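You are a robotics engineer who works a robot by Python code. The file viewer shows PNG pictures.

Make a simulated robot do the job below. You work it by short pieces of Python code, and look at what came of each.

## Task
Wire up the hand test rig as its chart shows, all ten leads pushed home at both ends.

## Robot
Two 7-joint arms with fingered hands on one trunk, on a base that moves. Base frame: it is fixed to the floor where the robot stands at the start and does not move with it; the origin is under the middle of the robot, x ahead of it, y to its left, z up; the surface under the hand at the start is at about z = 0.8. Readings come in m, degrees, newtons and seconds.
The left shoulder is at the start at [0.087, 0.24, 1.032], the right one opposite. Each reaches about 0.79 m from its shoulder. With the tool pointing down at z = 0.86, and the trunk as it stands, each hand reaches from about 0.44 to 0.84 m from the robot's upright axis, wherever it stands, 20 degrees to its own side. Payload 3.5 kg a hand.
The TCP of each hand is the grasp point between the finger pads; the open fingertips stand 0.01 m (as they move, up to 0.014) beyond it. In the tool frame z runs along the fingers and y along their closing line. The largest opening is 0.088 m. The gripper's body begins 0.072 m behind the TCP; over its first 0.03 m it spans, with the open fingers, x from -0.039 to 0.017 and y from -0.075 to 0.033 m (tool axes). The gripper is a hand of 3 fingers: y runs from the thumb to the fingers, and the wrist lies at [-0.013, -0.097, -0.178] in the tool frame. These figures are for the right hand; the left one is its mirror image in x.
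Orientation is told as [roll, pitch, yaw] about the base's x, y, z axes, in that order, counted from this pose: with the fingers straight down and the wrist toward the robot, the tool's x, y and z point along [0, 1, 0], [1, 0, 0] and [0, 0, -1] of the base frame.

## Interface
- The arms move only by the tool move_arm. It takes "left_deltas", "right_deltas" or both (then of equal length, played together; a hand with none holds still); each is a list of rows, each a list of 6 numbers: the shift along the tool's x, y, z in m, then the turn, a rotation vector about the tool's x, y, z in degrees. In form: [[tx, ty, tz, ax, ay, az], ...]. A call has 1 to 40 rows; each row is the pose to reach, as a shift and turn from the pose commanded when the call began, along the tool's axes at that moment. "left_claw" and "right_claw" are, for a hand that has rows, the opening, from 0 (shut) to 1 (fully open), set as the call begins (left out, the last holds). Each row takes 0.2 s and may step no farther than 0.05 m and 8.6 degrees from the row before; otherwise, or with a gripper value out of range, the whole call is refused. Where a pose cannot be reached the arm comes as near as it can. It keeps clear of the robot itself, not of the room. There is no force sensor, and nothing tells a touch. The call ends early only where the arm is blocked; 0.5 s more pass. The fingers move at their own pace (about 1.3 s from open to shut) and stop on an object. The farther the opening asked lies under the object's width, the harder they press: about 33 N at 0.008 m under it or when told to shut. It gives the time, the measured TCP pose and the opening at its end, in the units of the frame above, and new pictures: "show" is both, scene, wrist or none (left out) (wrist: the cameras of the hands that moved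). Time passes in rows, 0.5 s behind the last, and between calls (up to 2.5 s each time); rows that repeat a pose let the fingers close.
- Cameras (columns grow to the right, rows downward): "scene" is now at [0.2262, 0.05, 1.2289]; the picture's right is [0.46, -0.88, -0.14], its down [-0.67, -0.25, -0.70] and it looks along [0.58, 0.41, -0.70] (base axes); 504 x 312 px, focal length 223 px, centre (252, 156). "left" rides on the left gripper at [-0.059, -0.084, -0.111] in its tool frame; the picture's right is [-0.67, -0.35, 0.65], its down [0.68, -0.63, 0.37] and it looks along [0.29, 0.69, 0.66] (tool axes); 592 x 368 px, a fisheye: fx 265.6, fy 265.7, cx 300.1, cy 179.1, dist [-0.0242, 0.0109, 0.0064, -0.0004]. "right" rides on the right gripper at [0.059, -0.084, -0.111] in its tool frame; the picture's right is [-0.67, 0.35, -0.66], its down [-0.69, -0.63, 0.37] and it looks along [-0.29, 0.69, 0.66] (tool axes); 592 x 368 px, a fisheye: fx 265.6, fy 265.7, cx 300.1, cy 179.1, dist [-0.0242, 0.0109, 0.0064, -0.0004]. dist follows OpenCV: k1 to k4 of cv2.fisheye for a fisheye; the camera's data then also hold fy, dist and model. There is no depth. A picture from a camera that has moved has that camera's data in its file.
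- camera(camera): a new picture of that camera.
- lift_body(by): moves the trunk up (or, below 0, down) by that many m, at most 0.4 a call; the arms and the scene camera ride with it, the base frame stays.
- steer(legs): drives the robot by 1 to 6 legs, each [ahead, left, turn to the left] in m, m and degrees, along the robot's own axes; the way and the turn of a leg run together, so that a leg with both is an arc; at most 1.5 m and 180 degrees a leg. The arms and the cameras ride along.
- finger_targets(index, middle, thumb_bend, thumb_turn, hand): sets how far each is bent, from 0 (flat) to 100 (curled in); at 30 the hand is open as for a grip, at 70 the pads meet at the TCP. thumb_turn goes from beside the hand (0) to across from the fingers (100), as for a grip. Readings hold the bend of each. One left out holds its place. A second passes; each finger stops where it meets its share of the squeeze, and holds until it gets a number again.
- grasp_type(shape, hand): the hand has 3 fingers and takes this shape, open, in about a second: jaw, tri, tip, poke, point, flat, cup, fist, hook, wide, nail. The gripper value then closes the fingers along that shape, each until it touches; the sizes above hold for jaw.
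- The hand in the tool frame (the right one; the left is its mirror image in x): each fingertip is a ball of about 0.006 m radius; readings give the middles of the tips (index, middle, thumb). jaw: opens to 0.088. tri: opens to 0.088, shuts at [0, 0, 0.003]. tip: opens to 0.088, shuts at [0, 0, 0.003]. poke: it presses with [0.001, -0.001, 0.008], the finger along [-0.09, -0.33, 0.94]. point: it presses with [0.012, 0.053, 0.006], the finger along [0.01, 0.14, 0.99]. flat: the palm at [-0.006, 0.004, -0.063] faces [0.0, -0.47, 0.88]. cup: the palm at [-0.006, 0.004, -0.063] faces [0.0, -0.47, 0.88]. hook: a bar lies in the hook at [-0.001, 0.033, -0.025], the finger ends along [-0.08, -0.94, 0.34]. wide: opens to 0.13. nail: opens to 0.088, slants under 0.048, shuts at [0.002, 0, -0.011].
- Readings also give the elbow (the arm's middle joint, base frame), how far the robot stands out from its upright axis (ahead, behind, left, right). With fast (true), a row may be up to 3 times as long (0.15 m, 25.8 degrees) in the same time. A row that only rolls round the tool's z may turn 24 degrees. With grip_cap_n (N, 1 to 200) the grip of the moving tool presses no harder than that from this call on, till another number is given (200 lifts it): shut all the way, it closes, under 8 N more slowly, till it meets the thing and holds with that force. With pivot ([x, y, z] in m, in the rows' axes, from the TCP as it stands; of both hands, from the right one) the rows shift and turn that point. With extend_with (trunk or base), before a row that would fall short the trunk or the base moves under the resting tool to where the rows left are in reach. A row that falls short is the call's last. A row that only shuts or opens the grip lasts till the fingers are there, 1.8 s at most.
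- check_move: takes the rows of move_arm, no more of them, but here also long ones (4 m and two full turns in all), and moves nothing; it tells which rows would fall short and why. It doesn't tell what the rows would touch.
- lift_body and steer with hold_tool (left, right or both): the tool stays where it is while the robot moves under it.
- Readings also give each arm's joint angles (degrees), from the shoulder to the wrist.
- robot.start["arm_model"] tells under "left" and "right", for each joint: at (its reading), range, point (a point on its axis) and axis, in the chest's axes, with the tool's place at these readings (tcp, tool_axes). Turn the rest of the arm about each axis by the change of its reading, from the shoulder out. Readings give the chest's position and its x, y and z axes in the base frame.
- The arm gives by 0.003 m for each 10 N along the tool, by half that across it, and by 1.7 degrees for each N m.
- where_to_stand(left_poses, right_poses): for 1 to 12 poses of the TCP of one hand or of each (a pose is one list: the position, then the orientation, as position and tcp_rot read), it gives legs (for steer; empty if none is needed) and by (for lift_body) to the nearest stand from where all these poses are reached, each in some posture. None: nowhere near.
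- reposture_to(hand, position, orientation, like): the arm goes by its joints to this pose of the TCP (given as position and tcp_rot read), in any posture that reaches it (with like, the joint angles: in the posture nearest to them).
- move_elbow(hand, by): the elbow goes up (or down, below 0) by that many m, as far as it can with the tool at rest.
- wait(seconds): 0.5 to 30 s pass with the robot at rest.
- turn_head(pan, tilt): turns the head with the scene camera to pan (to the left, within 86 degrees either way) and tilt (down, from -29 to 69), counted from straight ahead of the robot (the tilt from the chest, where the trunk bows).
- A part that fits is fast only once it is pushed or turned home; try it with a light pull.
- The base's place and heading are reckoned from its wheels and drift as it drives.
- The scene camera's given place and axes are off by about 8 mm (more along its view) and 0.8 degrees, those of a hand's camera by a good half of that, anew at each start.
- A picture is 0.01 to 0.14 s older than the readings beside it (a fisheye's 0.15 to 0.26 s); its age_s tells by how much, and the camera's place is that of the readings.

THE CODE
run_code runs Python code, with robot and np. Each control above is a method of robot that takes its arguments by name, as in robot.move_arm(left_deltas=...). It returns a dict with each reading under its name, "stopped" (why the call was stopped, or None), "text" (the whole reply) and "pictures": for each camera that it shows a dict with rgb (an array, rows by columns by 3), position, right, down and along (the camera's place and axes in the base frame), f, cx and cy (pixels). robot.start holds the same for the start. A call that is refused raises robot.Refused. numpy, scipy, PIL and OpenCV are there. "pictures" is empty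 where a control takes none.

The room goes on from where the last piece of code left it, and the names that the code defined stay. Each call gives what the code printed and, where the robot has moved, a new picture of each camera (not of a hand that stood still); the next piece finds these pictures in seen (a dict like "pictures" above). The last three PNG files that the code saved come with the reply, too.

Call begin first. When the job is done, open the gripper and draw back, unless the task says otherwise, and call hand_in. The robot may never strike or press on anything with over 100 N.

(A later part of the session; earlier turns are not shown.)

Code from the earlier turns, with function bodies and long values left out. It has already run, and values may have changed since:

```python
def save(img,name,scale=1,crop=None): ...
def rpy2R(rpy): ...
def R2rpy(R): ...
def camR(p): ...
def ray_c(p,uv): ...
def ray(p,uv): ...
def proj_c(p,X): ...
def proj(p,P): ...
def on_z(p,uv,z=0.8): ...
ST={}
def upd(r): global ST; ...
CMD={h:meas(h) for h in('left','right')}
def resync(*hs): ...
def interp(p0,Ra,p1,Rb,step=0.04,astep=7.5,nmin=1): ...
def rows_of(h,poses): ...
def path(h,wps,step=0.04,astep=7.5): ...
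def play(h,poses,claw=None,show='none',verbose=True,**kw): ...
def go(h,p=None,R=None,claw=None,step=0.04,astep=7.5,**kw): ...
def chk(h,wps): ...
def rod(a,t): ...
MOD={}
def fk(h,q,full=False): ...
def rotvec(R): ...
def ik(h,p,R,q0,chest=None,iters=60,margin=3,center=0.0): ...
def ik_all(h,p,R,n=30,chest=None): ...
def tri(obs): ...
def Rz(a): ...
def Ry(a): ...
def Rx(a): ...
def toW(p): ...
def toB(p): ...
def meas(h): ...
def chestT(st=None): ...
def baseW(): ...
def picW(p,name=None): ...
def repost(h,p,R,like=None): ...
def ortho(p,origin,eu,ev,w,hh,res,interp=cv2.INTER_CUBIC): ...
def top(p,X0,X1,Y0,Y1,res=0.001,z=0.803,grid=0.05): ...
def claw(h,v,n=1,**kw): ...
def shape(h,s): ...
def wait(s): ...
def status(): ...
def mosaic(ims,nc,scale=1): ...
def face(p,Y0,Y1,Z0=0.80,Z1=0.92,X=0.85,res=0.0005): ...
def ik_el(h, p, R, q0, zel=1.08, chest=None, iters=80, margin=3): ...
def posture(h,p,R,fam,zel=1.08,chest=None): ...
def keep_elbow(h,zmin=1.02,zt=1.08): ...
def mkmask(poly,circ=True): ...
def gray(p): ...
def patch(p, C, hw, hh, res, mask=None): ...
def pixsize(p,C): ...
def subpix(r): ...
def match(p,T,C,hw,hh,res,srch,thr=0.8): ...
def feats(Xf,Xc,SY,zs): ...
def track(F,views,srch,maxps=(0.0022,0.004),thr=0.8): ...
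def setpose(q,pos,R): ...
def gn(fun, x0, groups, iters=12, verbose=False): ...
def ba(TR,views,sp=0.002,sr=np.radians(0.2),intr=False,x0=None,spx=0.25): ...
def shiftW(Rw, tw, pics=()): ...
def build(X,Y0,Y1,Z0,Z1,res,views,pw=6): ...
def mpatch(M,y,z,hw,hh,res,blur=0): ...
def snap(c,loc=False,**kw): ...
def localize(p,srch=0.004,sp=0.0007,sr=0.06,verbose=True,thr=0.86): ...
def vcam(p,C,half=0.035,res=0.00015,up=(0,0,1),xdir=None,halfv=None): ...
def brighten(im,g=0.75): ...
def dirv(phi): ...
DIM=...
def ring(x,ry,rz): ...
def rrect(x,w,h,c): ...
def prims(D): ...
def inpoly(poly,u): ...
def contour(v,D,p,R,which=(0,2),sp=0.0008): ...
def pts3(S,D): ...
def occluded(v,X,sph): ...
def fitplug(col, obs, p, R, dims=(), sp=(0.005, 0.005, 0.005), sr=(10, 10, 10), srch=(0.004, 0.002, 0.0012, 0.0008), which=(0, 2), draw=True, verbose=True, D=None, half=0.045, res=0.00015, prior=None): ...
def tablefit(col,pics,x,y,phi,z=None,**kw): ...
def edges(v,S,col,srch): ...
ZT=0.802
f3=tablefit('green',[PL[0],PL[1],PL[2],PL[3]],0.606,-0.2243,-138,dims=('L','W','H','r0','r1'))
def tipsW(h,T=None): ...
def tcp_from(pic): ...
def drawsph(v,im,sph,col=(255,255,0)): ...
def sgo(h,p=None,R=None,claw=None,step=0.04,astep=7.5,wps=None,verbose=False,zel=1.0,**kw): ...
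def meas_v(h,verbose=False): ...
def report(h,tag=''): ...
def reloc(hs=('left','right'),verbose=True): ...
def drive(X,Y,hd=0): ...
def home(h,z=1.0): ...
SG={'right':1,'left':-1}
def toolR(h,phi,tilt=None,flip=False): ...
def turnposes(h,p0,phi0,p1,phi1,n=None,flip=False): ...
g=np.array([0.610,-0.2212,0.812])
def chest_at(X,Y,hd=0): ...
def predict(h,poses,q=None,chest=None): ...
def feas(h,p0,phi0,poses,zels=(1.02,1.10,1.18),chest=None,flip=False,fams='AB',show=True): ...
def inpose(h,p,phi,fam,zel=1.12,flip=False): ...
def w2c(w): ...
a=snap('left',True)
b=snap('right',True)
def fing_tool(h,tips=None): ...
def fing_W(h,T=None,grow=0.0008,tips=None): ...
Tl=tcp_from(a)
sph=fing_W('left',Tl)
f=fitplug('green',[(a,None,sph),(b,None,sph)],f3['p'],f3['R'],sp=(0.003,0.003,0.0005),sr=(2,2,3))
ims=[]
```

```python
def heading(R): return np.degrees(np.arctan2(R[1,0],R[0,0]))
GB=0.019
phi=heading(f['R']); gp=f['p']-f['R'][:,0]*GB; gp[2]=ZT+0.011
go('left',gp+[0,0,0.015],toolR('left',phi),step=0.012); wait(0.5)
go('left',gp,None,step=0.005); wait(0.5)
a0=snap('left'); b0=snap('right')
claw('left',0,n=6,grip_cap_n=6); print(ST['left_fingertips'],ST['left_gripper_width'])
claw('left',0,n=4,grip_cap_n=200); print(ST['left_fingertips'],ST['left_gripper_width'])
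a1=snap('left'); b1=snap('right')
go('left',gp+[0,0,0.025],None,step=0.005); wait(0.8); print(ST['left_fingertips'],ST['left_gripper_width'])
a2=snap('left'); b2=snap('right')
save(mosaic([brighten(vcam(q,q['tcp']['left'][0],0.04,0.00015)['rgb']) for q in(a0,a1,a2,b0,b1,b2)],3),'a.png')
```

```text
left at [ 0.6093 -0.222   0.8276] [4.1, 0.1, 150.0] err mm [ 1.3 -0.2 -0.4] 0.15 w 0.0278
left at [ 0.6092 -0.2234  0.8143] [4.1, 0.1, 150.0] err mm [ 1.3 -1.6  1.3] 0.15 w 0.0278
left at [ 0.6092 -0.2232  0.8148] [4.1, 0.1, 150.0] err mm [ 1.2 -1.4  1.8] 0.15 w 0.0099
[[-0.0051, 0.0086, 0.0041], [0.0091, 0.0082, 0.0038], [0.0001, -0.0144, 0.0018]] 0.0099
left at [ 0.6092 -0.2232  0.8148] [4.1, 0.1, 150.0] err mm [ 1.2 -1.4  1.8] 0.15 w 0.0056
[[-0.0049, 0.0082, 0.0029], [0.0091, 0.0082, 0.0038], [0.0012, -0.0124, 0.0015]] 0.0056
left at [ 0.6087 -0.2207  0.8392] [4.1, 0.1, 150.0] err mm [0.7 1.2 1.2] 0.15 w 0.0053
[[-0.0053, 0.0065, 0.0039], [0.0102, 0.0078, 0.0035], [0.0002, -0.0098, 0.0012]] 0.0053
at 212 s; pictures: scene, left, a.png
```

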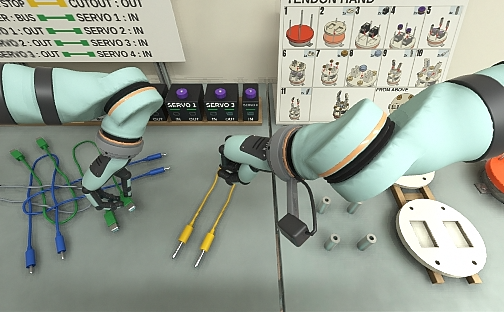

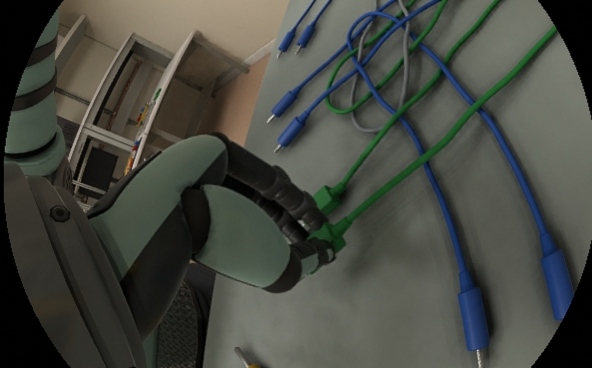

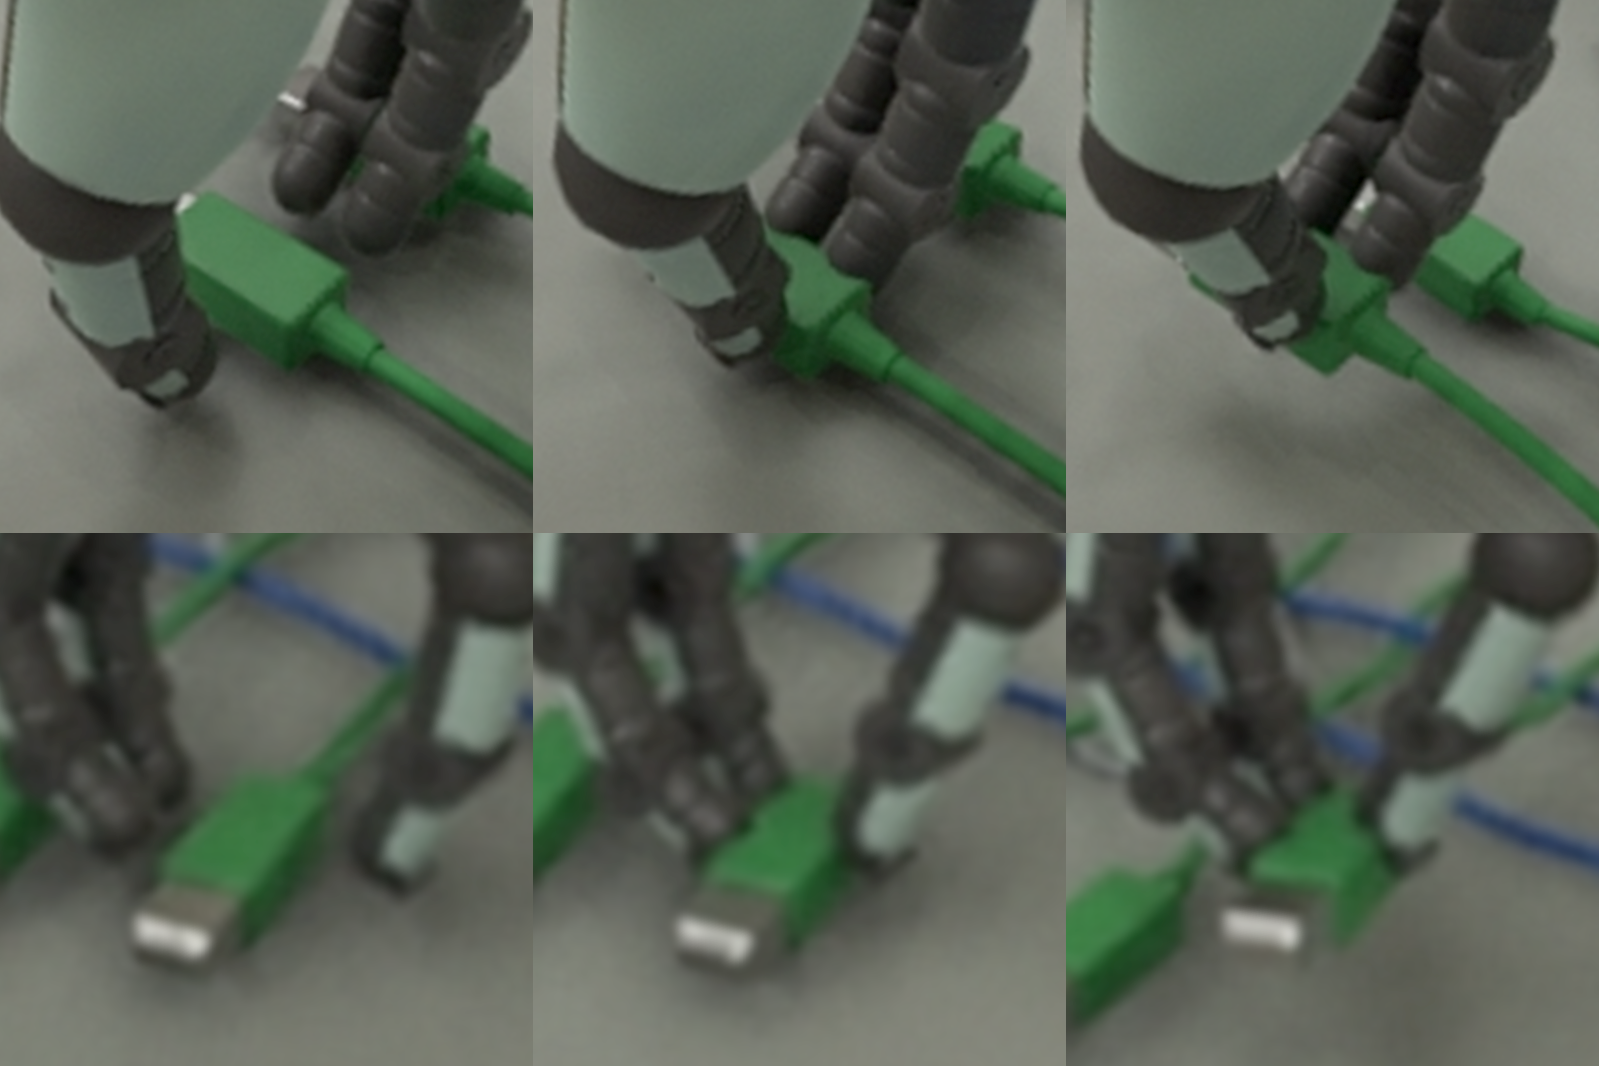

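```python
go('left',gp,None,step=0.004); wait(0.5)
claw('left',w2c(0.027),n=4); wait(0.5)
for z in(0.812,0.8105,0.809,0.8075):
    go('left',[gp[0],gp[1],z],None,step=0.002,verbose=False); wait(0.8)
    T=tipsW('left'); print(z,meas('left')[0],'tip bottoms',T[:,2]-0.006,ST['left_fingertips'],ST['left_bend'])
a0=snap('left'); b0=snap('right',True)
save(mosaic([brighten(vcam(q,q['tcp']['left'][0],0.04,0.00015)['rgb']) for q in(a0,b0)],3),'a.png')
```

```text
left at [ 0.6088 -0.2217  0.8131] [4.1, 0.1, 150.0] err mm [0.8 0.1 0.1] 0.15 w 0.0054
left at [ 0.607  -0.2217  0.8135] [4.1, 0.1, 150.0] err mm [-0.9  0.1  0.5] 0.15 w 0.0295
0.812 [ 0.6071 -0.2215  0.8132] tip bottoms [0.805  0.8053 0.8058] [[-0.0055, 0.0202, 0.0018], [0.0093, 0.0203, 0.0026], [0.0006, -0.0213, 0.0014]] [57.0, 57.0, 56.0, 100.0]
0.8105 [ 0.6084 -0.2222  0.8119] tip bottoms [0.8037 0.804  0.8045] [[-0.0055, 0.0202, 0.0018], [0.0093, 0.0203, 0.0026], [0.0006, -0.0213, 0.0014]] [57.0, 57.0, 55.0, 100.0]
0.809 [ 0.6094 -0.2233  0.8101] tip bottoms [0.801  0.8025 0.8028] [[-0.0045, 0.0202, 0.0028], [0.0099, 0.02, 0.0023], [0.0006, -0.0213, 0.0014]] [57.0, 57.0, 55.0, 100.0]
0.8075 [ 0.6086 -0.2234  0.8113] tip bottoms [0.8021 0.8038 0.8038] [[-0.0046, 0.0201, 0.003], [0.0099, 0.02, 0.0023], [0.0006, -0.0213, 0.0014]] [57.0, 57.0, 55.0, 100.0]
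loc right 89 n 29 / 29 face 4 med 0.05 d mm [-0.7  1.2 -0.6] deg [ 0.04 -0.05 -0.04] sd [0.27 0.25 0.36]
at 223 s; pictures: scene, left, a.png
```

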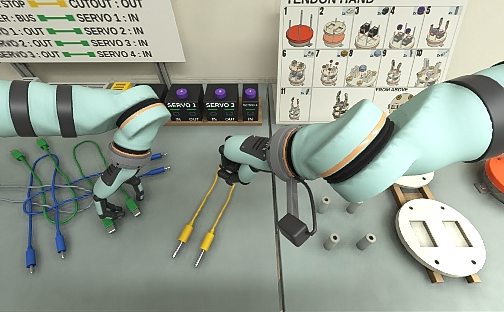

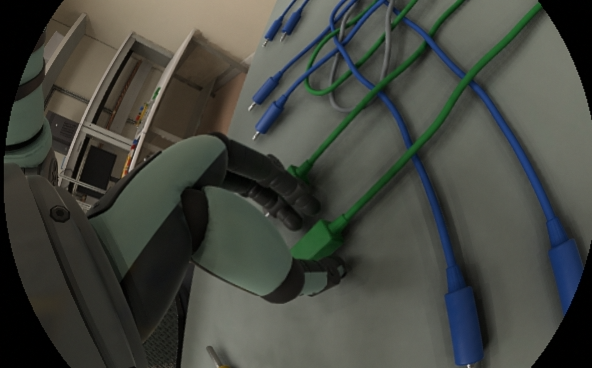

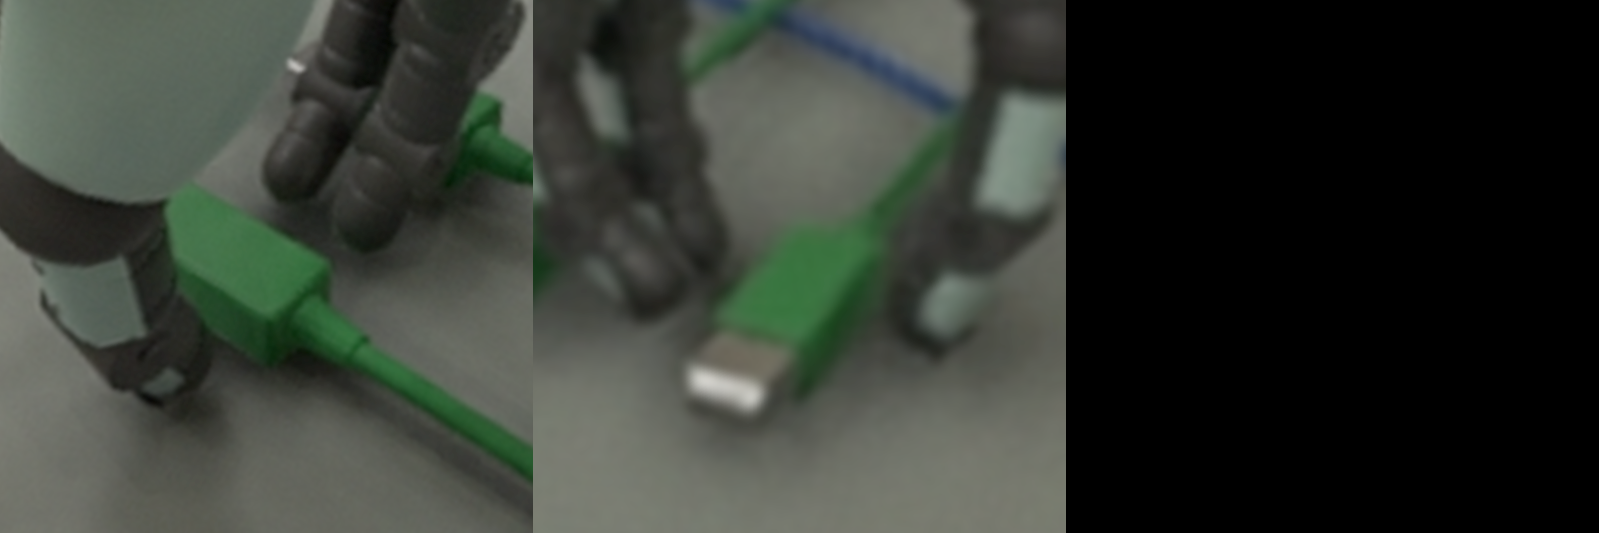

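```python
for z in(0.806,0.8045):
    go('left',[gp[0],gp[1],z],None,step=0.002,verbose=False); wait(0.8); q=snap('left')
    T=tipsW('left'); print(z,meas('left')[0],tcp_from(q)[0],'tip bottoms',T[:,2]-0.006,ST['left_fingertips'],ST['left_bend'],R2rpy(meas('left')[1]))
go('left',[gp[0],gp[1],0.8085],None,step=0.002,verbose=False)
sgo('right',[0.60,-0.345,0.87],rpy2R([0,-35,45])); wait(0.8); status()
b0=snap('right',True); a0=snap('left')
save(mosaic([brighten(vcam(q,q['tcp']['left'][0],0.04,0.0001)['rgb']) for q in(a0,b0)],2),'a.png')
```

```text
0.806 [ 0.6091 -0.2232  0.8115] [ 0.6091 -0.2233  0.8112] tip bottoms [0.8012 0.8039 0.8026] [[-0.0049, 0.0204, 0.0041], [0.0099, 0.02, 0.0023], [-0.0001, -0.0211, 0.0028]] [57.0, 57.0, 58.0, 100.0] [  3.7     -0.3    133.2889]
0.8045 [ 0.6081 -0.2236  0.8105] [ 0.6081 -0.2237  0.8108] tip bottoms [0.8014 0.8029 0.801 ] [[-0.0043, 0.0201, 0.0029], [0.0099, 0.02, 0.0023], [0.0, -0.0211, 0.0035]] [57.0, 57.0, 58.0, 100.0] [  3.8     -0.1    133.2889]
left [ 0.6091 -0.2218  0.8108] [  4.   -0.1 133.3] cmderr [ 1.1 -0.   2.3] w 0.0289 jaw q [108.5, 62.5, -100.2, 107.1, -114.6, 126.4, -30.3] elb [ 0.529 -0.071  1.102]
right [ 0.5986 -0.3471  0.8719] [  0.  -35.   44.9] cmderr [-1.4 -2.1  1.9] w 0.0807 fist q [99.5, 34.2, -88.2, 130.5, 27.8, -85.2, 120.3] elb [ 0.589 -0.746  1.025]
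base [ 0.169  -0.4743  0.6889] chest [ 0.2263 -0.4687  1.0382] t 228.4
loc right 92 n 11 / 11 face 10 med 0.06 d mm [0.7 0.8 0.8] deg [ 0.05 -0.05  0.03] sd [0.29 0.34 0.32]
at 228 s; pictures: scene, right, a.png
```

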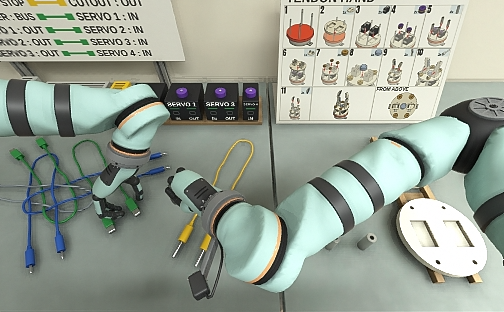

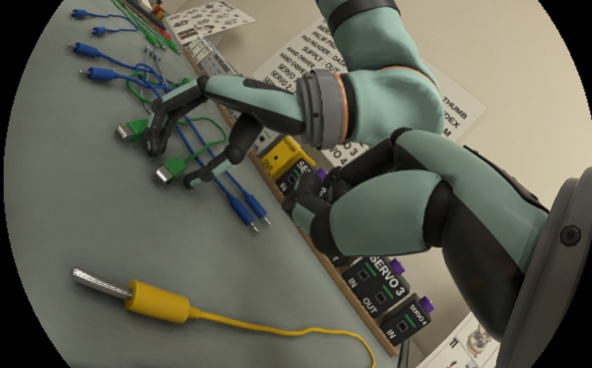

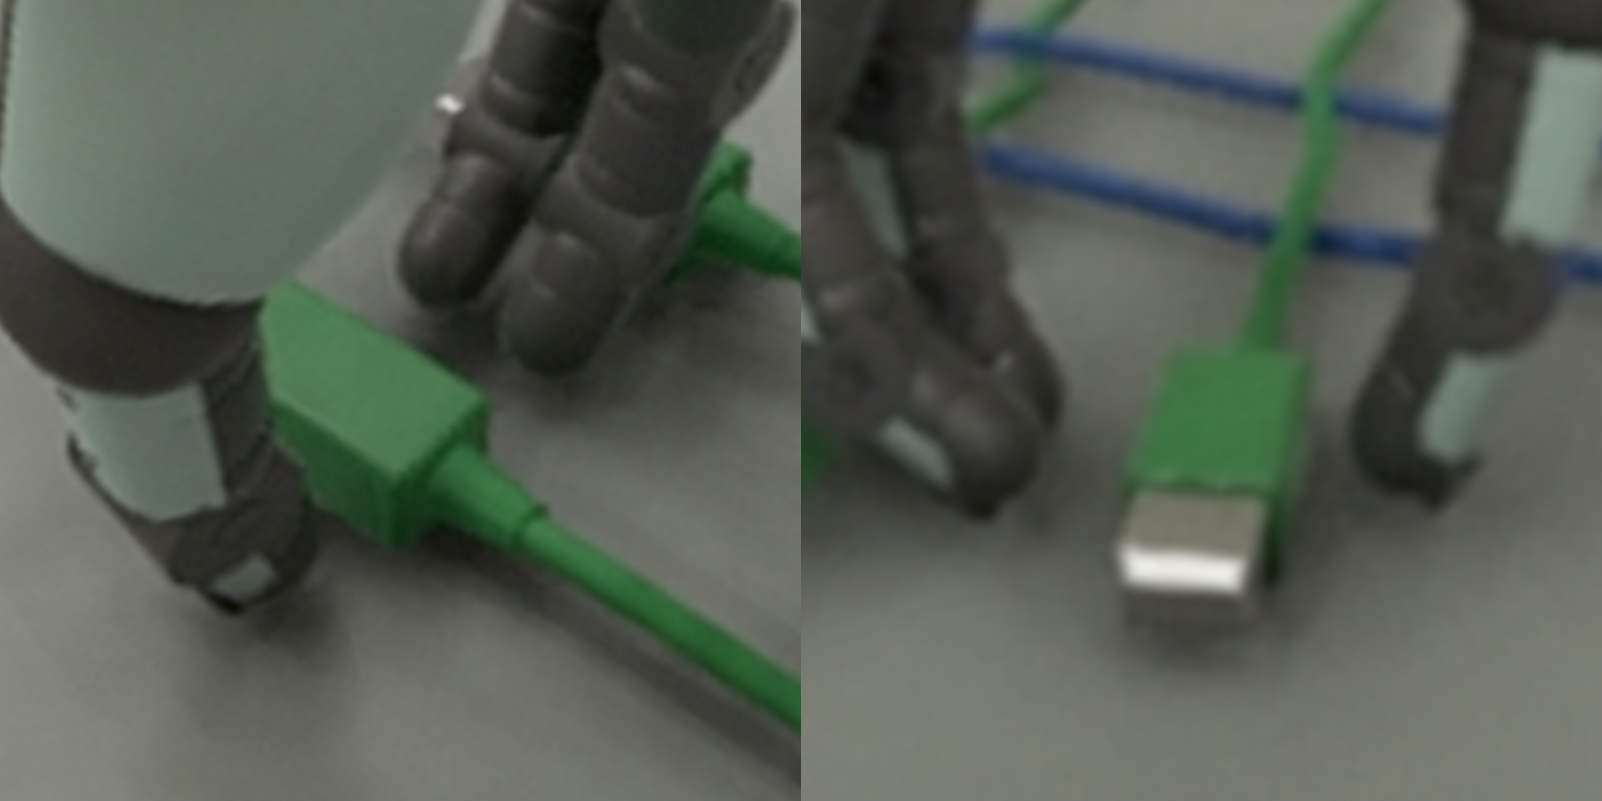

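```python
go('left',[gp[0]-0.001,gp[1],0.8095],None,step=0.002); wait(0.5)
L=[];Rr=[]
for cap in(6,15,200):
    claw('left',0,n=5,grip_cap_n=cap); wait(0.5); print(cap,ST['left_fingertips'],ST['left_gripper_width'],ST['left_bend']); L.append(snap('left')); Rr.append(snap('right'))
go('left',CMD['left'][0]+[0,0,0.02],None,step=0.004); wait(0.8); print(ST['left_fingertips'],ST['left_gripper_width'])
L.append(snap('left')); Rr.append(snap('right',True))
save(mosaic([brighten(vcam(q,q['tcp']['left'][0],0.033,0.00015)['rgb']) for q in L+Rr],4),'a.png')
```

```text
left at [ 0.6074 -0.2217  0.8098] [4.0, 0.0, 150.0] err mm [0.5 0.1 0.3] 0.05 w 0.0288
left at [ 0.6092 -0.2214  0.8108] [4.0, -0.1, 150.0] err mm [2.2 0.4 1.3] 0.11 w 0.0087
6 [[-0.005, 0.0088, 0.0044], [0.0096, 0.0111, 0.0033], [-0.0001, -0.0128, 0.0024]] 0.0086 [66.0, 66.0, 65.0, 100.0]
left at [ 0.6091 -0.2216  0.8107] [4.0, 0.0, 150.0] err mm [2.2 0.2 1.2] 0.05 w 0.0068
15 [[-0.0059, 0.0076, 0.0046], [0.0091, 0.0104, 0.0034], [0.0003, -0.013, 0.0026]] 0.0071 [67.0, 66.0, 65.0, 100.0]
left at [ 0.6075 -0.2224  0.8117] [4.0, 0.0, 150.0] err mm [ 0.5 -0.6  2.2] 0.05 w 0.004
200 [[-0.0056, 0.0083, 0.0037], [0.0073, 0.0082, 0.0025], [-0.0024, -0.0128, 0.0027]] 0.0038 [67.0, 69.0, 65.0, 100.0]
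left at [ 0.6055 -0.2213  0.8304] [4.1, 0.0, 150.0] err mm [-1.5  0.6  0.9] 0.11 w 0.0038
[[-0.0047, 0.0074, 0.0047], [0.0071, 0.0118, 0.0034], [0.0064, -0.0104, 0.0018]] 0.0047
loc right 101 n 11 / 11 face 10 med 0.06 d mm [1.  1.  0.7] deg [ 0.04 -0.04  0.  ] sd [0.32 0.3  0.35]
at 239 s; pictures: scene, left, a.png
```

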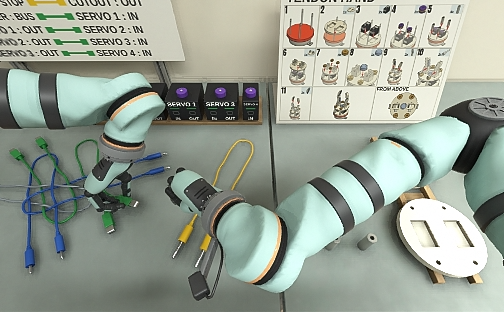

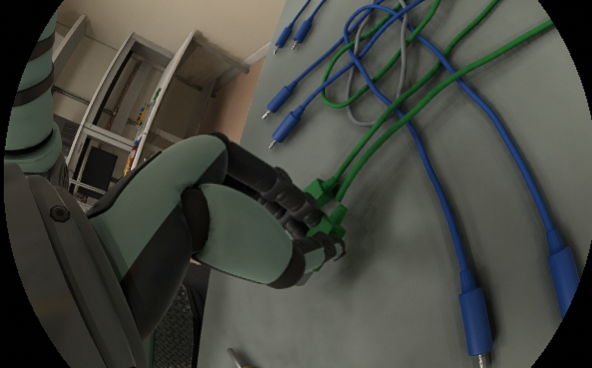

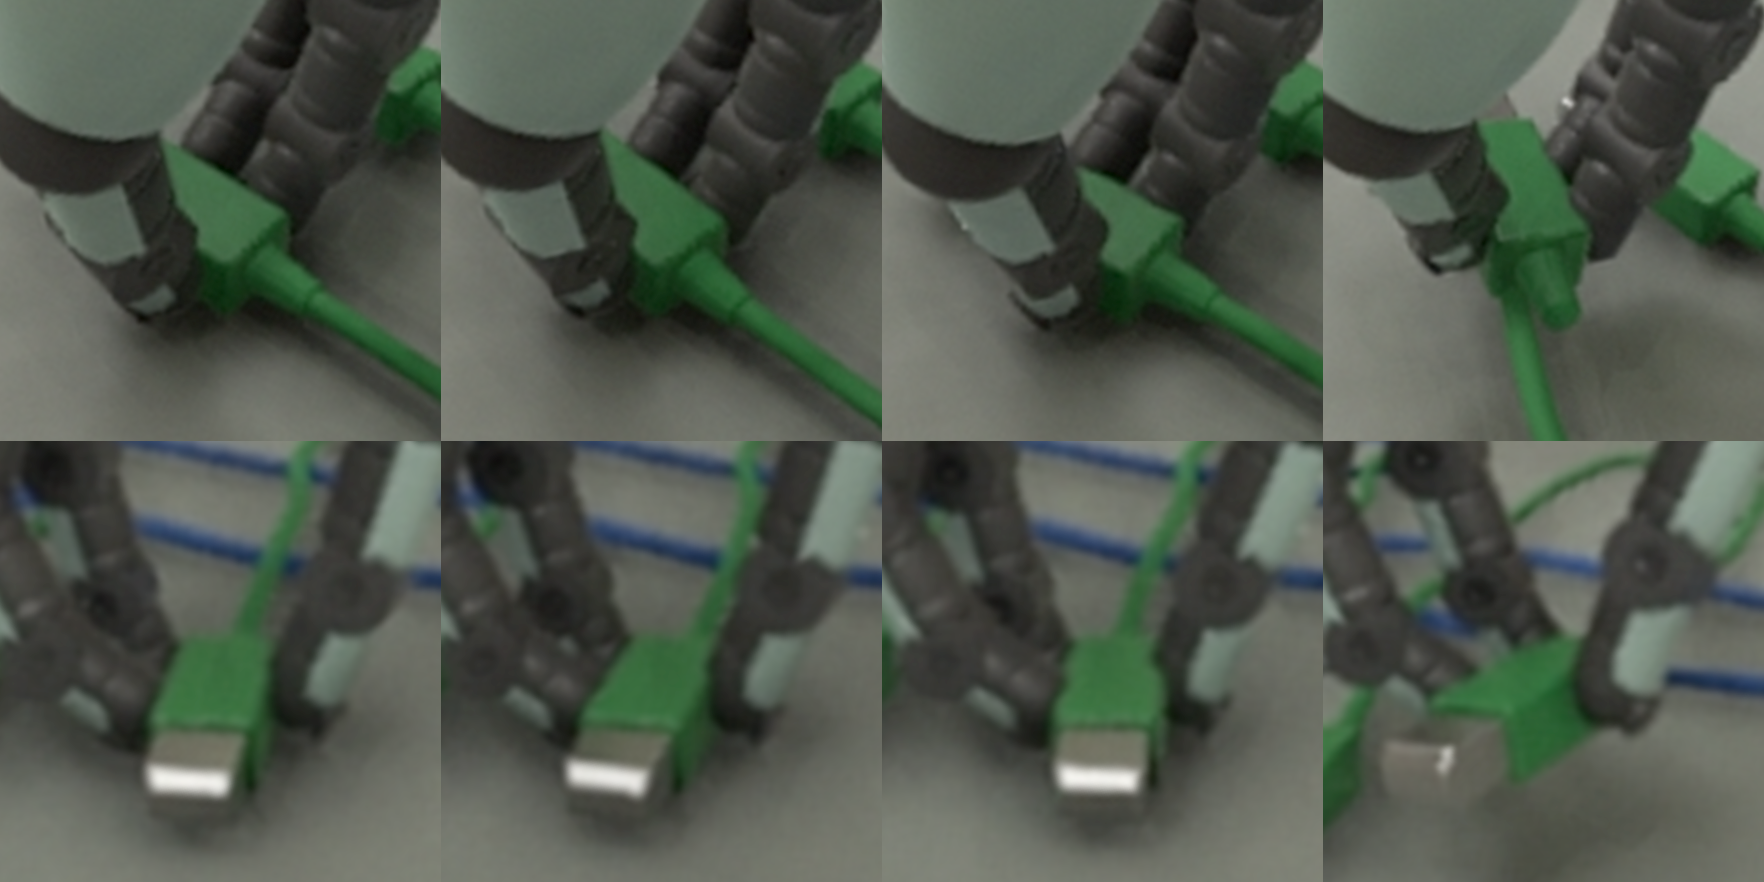

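```python
ims=[]
tp=[[[-0.005, 0.0088, 0.0044], [0.0096, 0.0111, 0.0033], [-0.0001, -0.0128, 0.0024]],[[-0.0059, 0.0076, 0.0046], [0.0091, 0.0104, 0.0034], [0.0003, -0.013, 0.0026]],[[-0.0056, 0.0083, 0.0037], [0.0073, 0.0082, 0.0025], [-0.0024, -0.0128, 0.0027]]]
for i in range(3):
    T=tcp_from(L[i]); X=np.array(tp[i])@T[1].T+T[0]
    for pic in(L[i],Rr[i]):
        v=vcam(pic,T[0],0.03,0.00014); ims.append(drawsph(v,brighten(v['rgb']),np.c_[X,[0.006]*3]))
ims=ims[0::2]+[None]+ims[1::2]+[None]
wait(1); print(ST['left_fingertips'],ST['left_bend']); a=snap('left'); b=snap('right')
T=tcp_from(a); X=tipsW('left',T)
for k,pic in((3,a),(7,b)):
    v=vcam(pic,T[0],0.03,0.00014); ims[k]=drawsph(v,brighten(v['rgb']),np.c_[X,[0.006]*3])
save(mosaic(ims,4),'a.png')
for i in range(4): wait(0.5); print(ST['left_fingertips'],ST['left_bend'])
```

```text
[[-0.0041, 0.0091, 0.0048], [0.0118, 0.0049, 0.001], [-0.0094, -0.0076, 0.001]] [65.0, 71.0, 67.0, 96.0]
[[-0.0033, -0.0185, -0.0072], [0.0058, 0.0047, 0.0016], [0.0096, 0.0155, -0.0099]] [80.0, 71.0, 85.0, 100.0]
[[-0.0033, -0.0185, -0.0072], [0.0058, 0.0047, 0.0016], [0.0096, 0.0155, -0.0099]] [80.0, 71.0, 85.0, 100.0]
[[-0.0033, -0.0185, -0.0072], [0.0058, 0.0047, 0.0016], [0.0096, 0.0155, -0.0099]] [80.0, 71.0, 85.0, 100.0]
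[[-0.0033, -0.0185, -0.0072], [0.0058, 0.0047, 0.0016], [0.0096, 0.0155, -0.0099]] [80.0, 71.0, 85.0, 100.0]
at 244 s; pictures: scene, left, a.png
```

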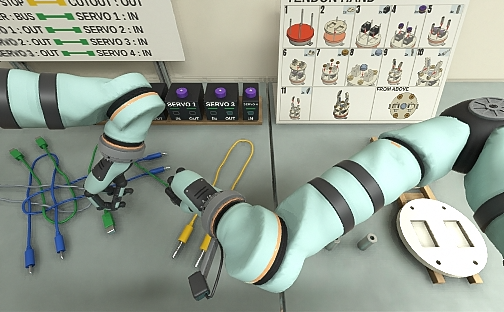

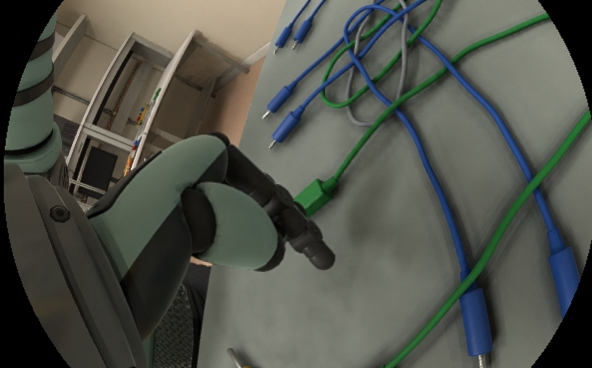

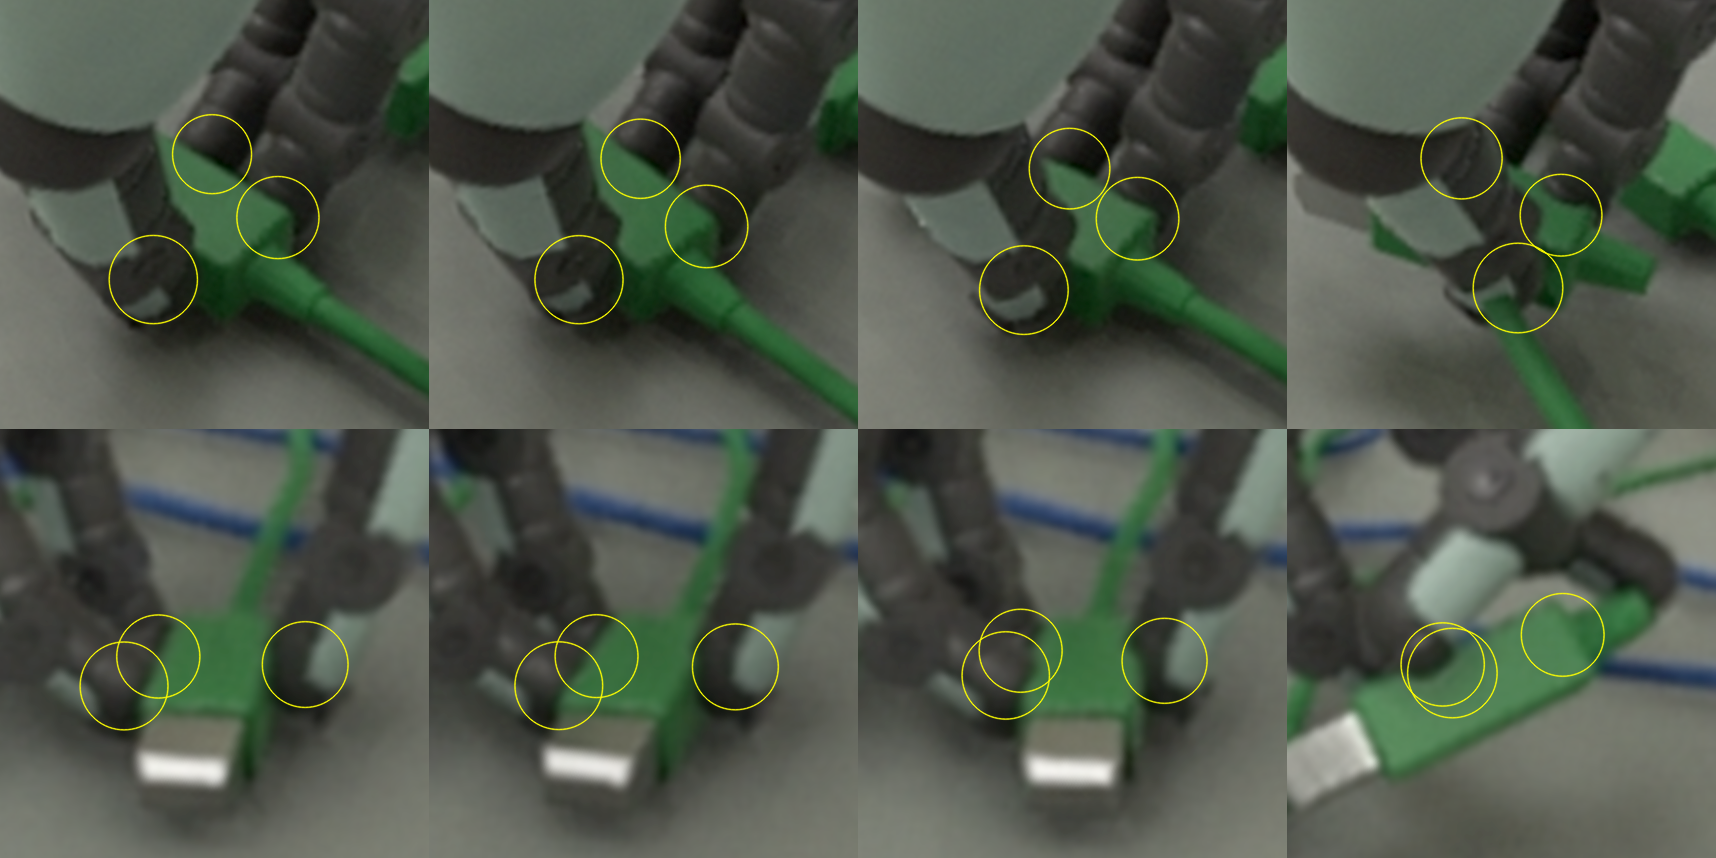

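```python
claw('left',w2c(0.027),n=3,grip_cap_n=6)
sgo('right',wps=[([0.60,-0.40,0.93],None),([0.62,-0.50,0.95],rpy2R([0,-15,45]))])
go('left',CMD['left'][0]+[0,0,0.10],None); wait(0.8)
s=snap('scene'); b=snap('right',True); a=snap('left')
save(top(s,0.42,0.88,-0.6,0.1,0.0007),'a.png')
```

```text
left at [ 0.6055 -0.2213  0.8304] [4.1, 0.0, 150.0] err mm [-1.5  0.6  0.9] 0.11 w 0.0278
left at [ 0.6075 -0.2231  0.9305] [4.1, 0.0, 150.0] err mm [ 0.5 -1.3  1. ] 0.11 w 0.0278
loc right 105 n 30 / 30 face 0 med 0.03 d mm [-1.1  0.6 -0.4] deg [-0.04 -0.02  0.06] sd [0.38 0.35 0.43]
at 250 s; pictures: scene, right, left, a.png
```

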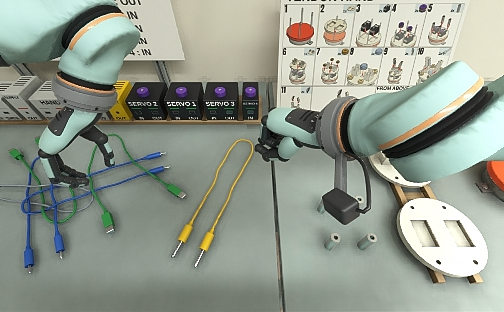

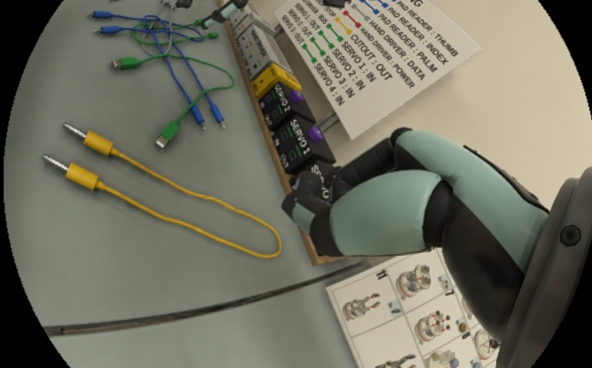

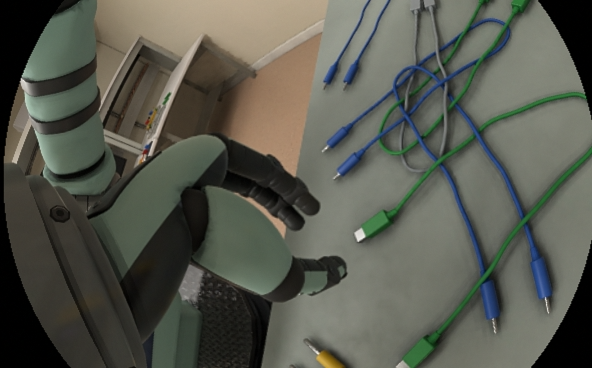

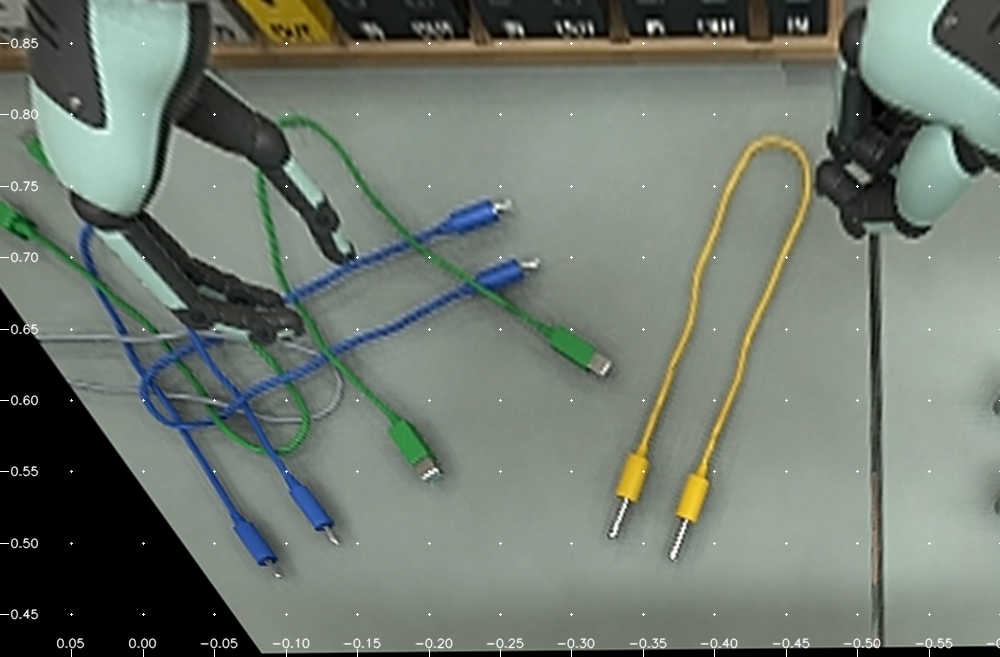

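```python
sgo('left',[0.64,-0.30,0.87],toolR('left',-110))
sgo('right',[0.66,-0.43,0.90],rpy2R([0,-25,50])); wait(0.5)
ims=[];ims2=[]
for sh in('jaw','tri','tip','nail'):
    shape('left',sh); print(sh,'open',ST['left_fingertips'],ST['left_bend'])
    for w in(0.028,0.012):
        claw('left',w/0.088,n=7,verbose=False); wait(0.5); print('   ',w,ST['left_gripper_width'],ST['left_fingertips'],ST['left_bend'])
    a=snap('left'); b=snap('right'); C=meas('left')[0]+[0,0,0.01]
    ims.append(brighten(vcam(a,C,0.04,0.00018)['rgb'])); ims2.append(brighten(vcam(b,C,0.04,0.00018)['rgb']))
save(mosaic(ims+ims2,4),'a.png')
```

```text
jaw open [[-0.0053, 0.0475, 0.0036], [0.0094, 0.0492, 0.0029], [0.0003, -0.0492, 0.0004]] [33.0, 31.0, 36.0, 98.0]
    0.028 0.0289 [[-0.0051, 0.02, 0.0026], [0.0088, 0.0205, 0.0031], [0.0001, -0.0212, 0.0012]] [57.0, 57.0, 56.0, 100.0]
    0.012 0.0129 [[-0.0053, 0.0119, 0.0033], [0.0095, 0.011, 0.0033], [-0.0005, -0.0126, 0.0016]] [64.0, 65.0, 64.0, 100.0]
tri open [[-0.0075, 0.0457, 0.0045], [0.0073, 0.0458, 0.0036], [-0.0002, -0.0482, 0.0023]] [33.0, 33.0, 34.0, 98.0]
    0.028 0.0274 [[-0.0079, 0.0195, 0.0054], [0.0083, 0.0215, 0.0036], [-0.0003, -0.0197, 0.0036]] [57.0, 57.0, 58.0, 100.0]
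    0.012 0.0123 [[-0.0065, 0.0116, 0.0042], [0.0069, 0.0122, 0.005], [-0.0004, -0.0136, 0.002]] [64.0, 64.0, 64.0, 100.0]
tip open [[-0.0009, 0.0473, 0.0027], [0.0075, -0.0033, -0.0375], [-0.0004, -0.0481, 0.0027]] [32.0, 92.0, 34.0, 98.0]
    0.028 0.0292 [[0.0001, 0.0196, 0.0031], [0.0081, -0.0031, -0.0397], [-0.0003, -0.0207, 0.0021]] [57.0, 93.0, 56.0, 100.0]
    0.012 0.0116 [[0.0001, 0.0116, 0.0034], [0.0064, -0.0022, -0.0388], [-0.0004, -0.0134, 0.0029]] [65.0, 93.0, 65.0, 100.0]
nail open [[0.0009, 0.0485, 0.0027], [0.0064, -0.0022, -0.0388], [-0.0005, -0.0477, 0.0014]] [32.0, 93.0, 35.0, 98.0]
    0.028 0.028 [[-0.0009, 0.0199, -0.0109], [0.0069, -0.0028, -0.0408], [-0.001, -0.0207, -0.0111]] [68.0, 93.0, 50.0, 100.0]
    0.012 0.0131 [[-0.0018, 0.0119, -0.0108], [0.0082, -0.0029, -0.0395], [-0.0007, -0.0125, -0.012]] [73.0, 93.0, 50.0, 100.0]
at 283 s; pictures: scene, right, left, a.png
```

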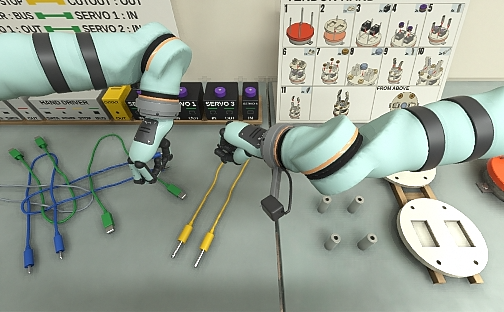

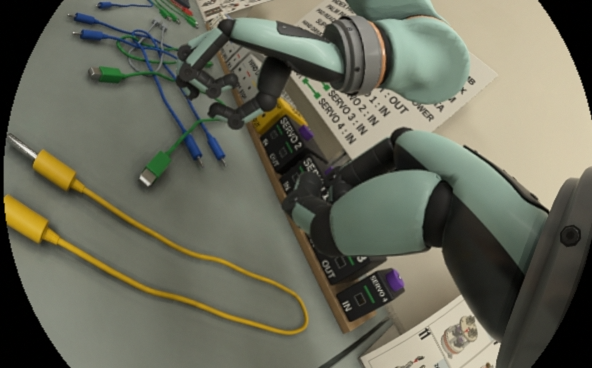

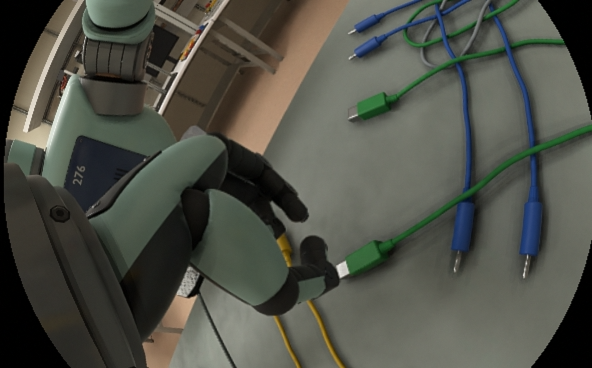

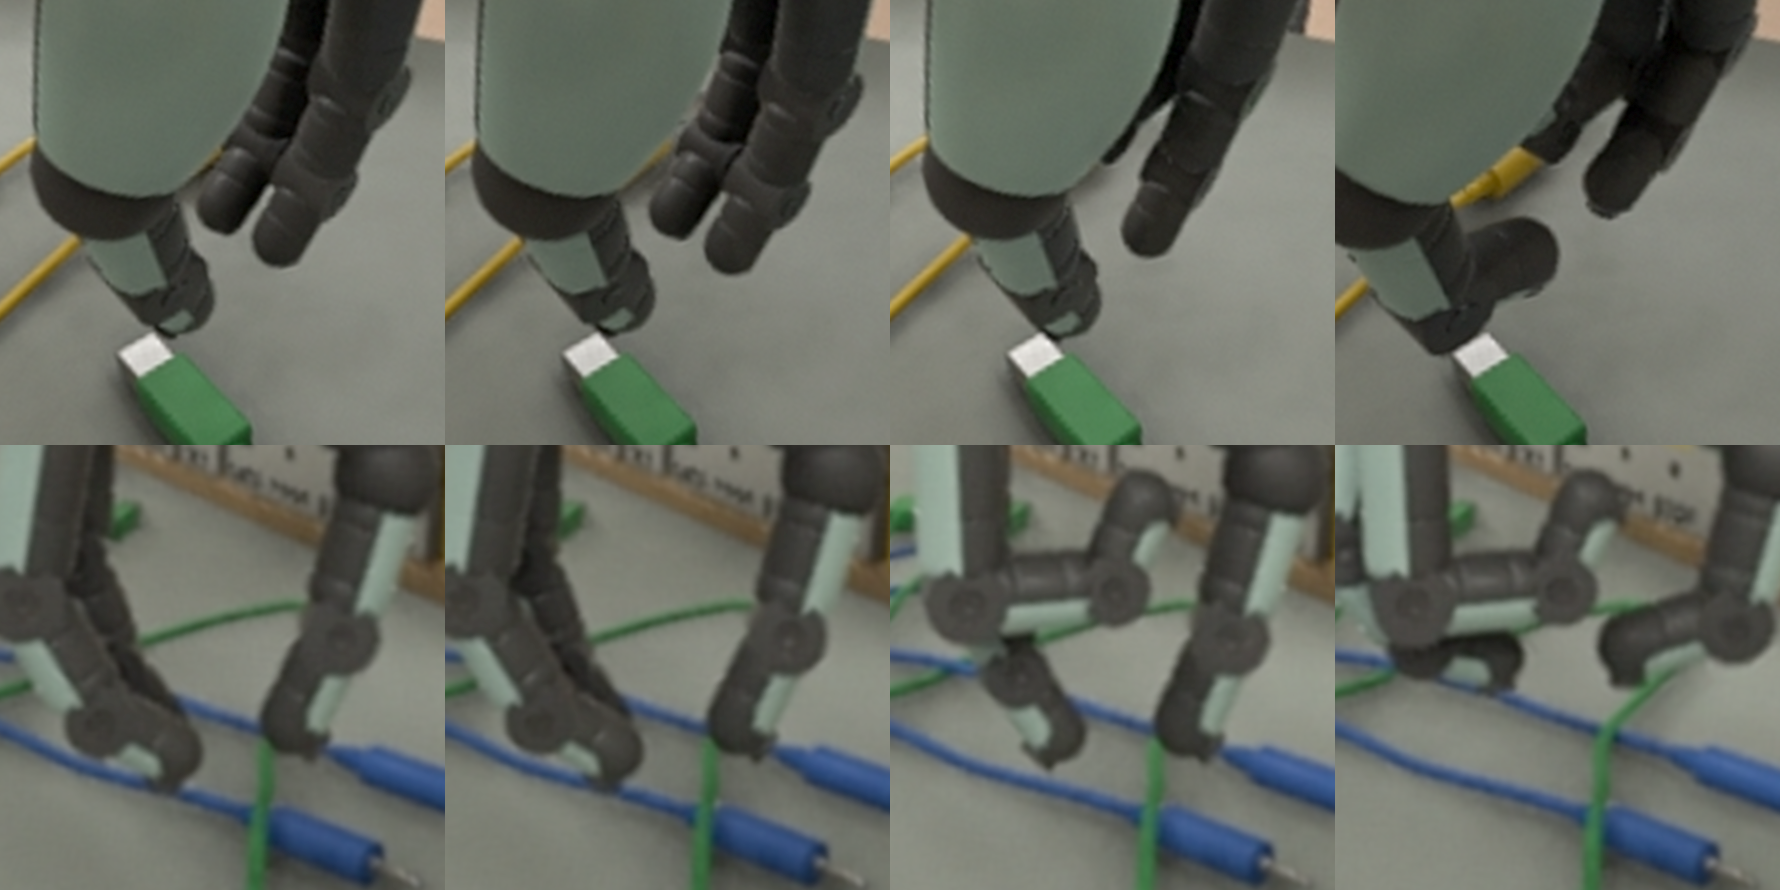

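```python
ZT=0.8012
def findplug(col,pics,x,y,phi,sph=None,**kw):
    D=DIM[col]; p=np.array([x,y,ZT+D['H']/2])+dirv(phi)*D['L']/2
    kw.setdefault('sp',(0.006,0.006,0.0015)); kw.setdefault('sr',(10,5,10)); kw.setdefault('srch',(0.007,0.005,0.003,0.0015,0.001))
    return fitplug(col,[(q,None,sph) for q in pics],p,Rz(phi),**kw)
shape('left','tri'); claw('left',w2c(0.027),n=5); wait(0.5)
a=snap('left'); b=snap('right',True)
C,e=tri([(a,(365,257)),(b,(156,167))]); print(C,e)
f=findplug('green',[a,b],C[0],C[1],-122,fing_W('left'))
save(mosaic(f['ims'],2),'a.png')
```

```text
left at [ 0.6403 -0.3004  0.8697] [4.0, 0.0, 176.4] err mm [ 0.3 -0.4 -0.3] 0.31 w 0.0281
loc right 116 n 11 / 11 face 4 med 0.05 d mm [-0.1  0.9 -0.5] deg [ 0.06 -0.01 -0.03] sd [0.34 0.25 0.33]
[ 0.639  -0.309   0.8081] [array([0.4, 1.3]), array([-0.6, -1. ])]
fit green p [ 0.6325 -0.3204  0.8106] ypr [-122.2    2.    -2.6] sd mm [0.16 0.18 0.36] deg [1.31 1.23 0.36] inl [77, 36] of [98, 66] {}
at 287 s; pictures: scene, left, a.png
```

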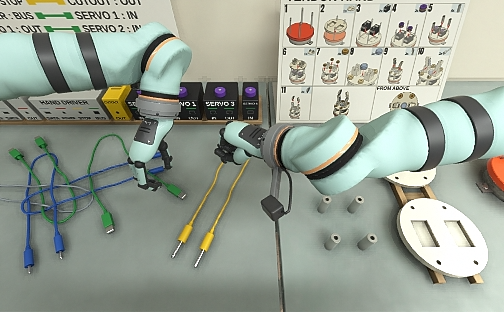

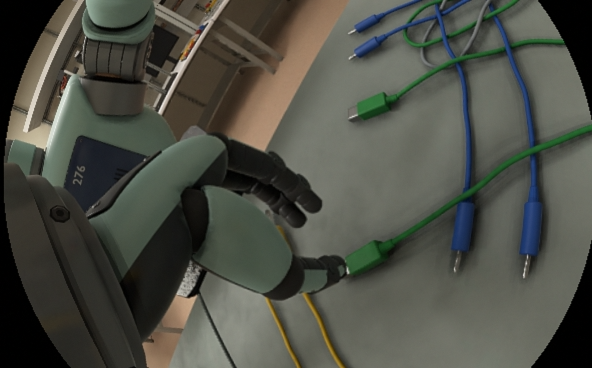

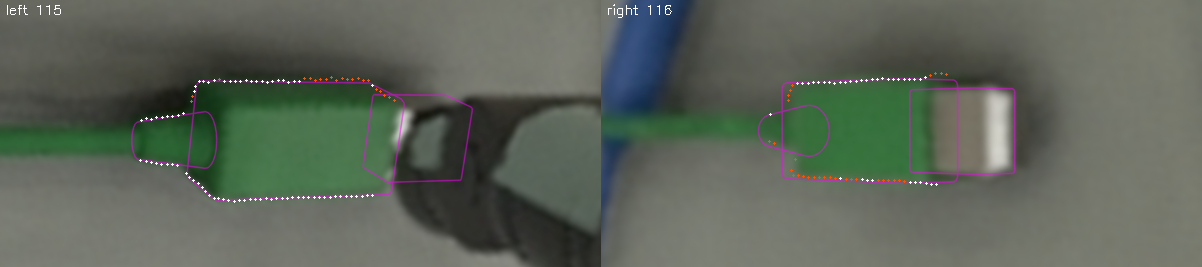

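```python
GB=0.0165
phi=heading(f['R']); gp=f['p']-f['R'][:,0]*GB; gp[2]=0.8108
sgo('left',gp+[0,0,0.025],toolR('left',phi),step=0.02); wait(0.3)
go('left',gp,None,step=0.005); wait(0.5)
L=[snap('left')]; Rr=[snap('right')]
claw('left',0,n=6,grip_cap_n=6); wait(0.5); print(ST['left_fingertips'],ST['left_gripper_width'])
L.append(snap('left')); Rr.append(snap('right'))
go('left',gp+[0,0,0.012],None,step=0.004)
for i in range(4): wait(0.7); print(ST['left_fingertips'],ST['left_gripper_width'])
L.append(snap('left')); Rr.append(snap('right'))
wait(3); L.append(snap('left')); Rr.append(snap('right'))
save(mosaic([brighten(vcam(q,q['tcp']['left'][0],0.033,0.00015)['rgb']) for q in L+Rr],4),'a.png')
```

```text
Traceback (most recent call last):
  File "code50", line 4, in <module>
    sgo('left',gp+[0,0,0.025],toolR('left',phi),step=0.02); wait(0.3)
                                                            ~~~~^^^^^
  File "code17", line 15, in wait
    def wait(s): return upd(robot.wait(seconds=s))
                            ~~~~~~~~~~^^^^^^^^^^^
Refused: 0.3 is not a number from 0.5 to 30
at 287 s; pictures: scene, left
```

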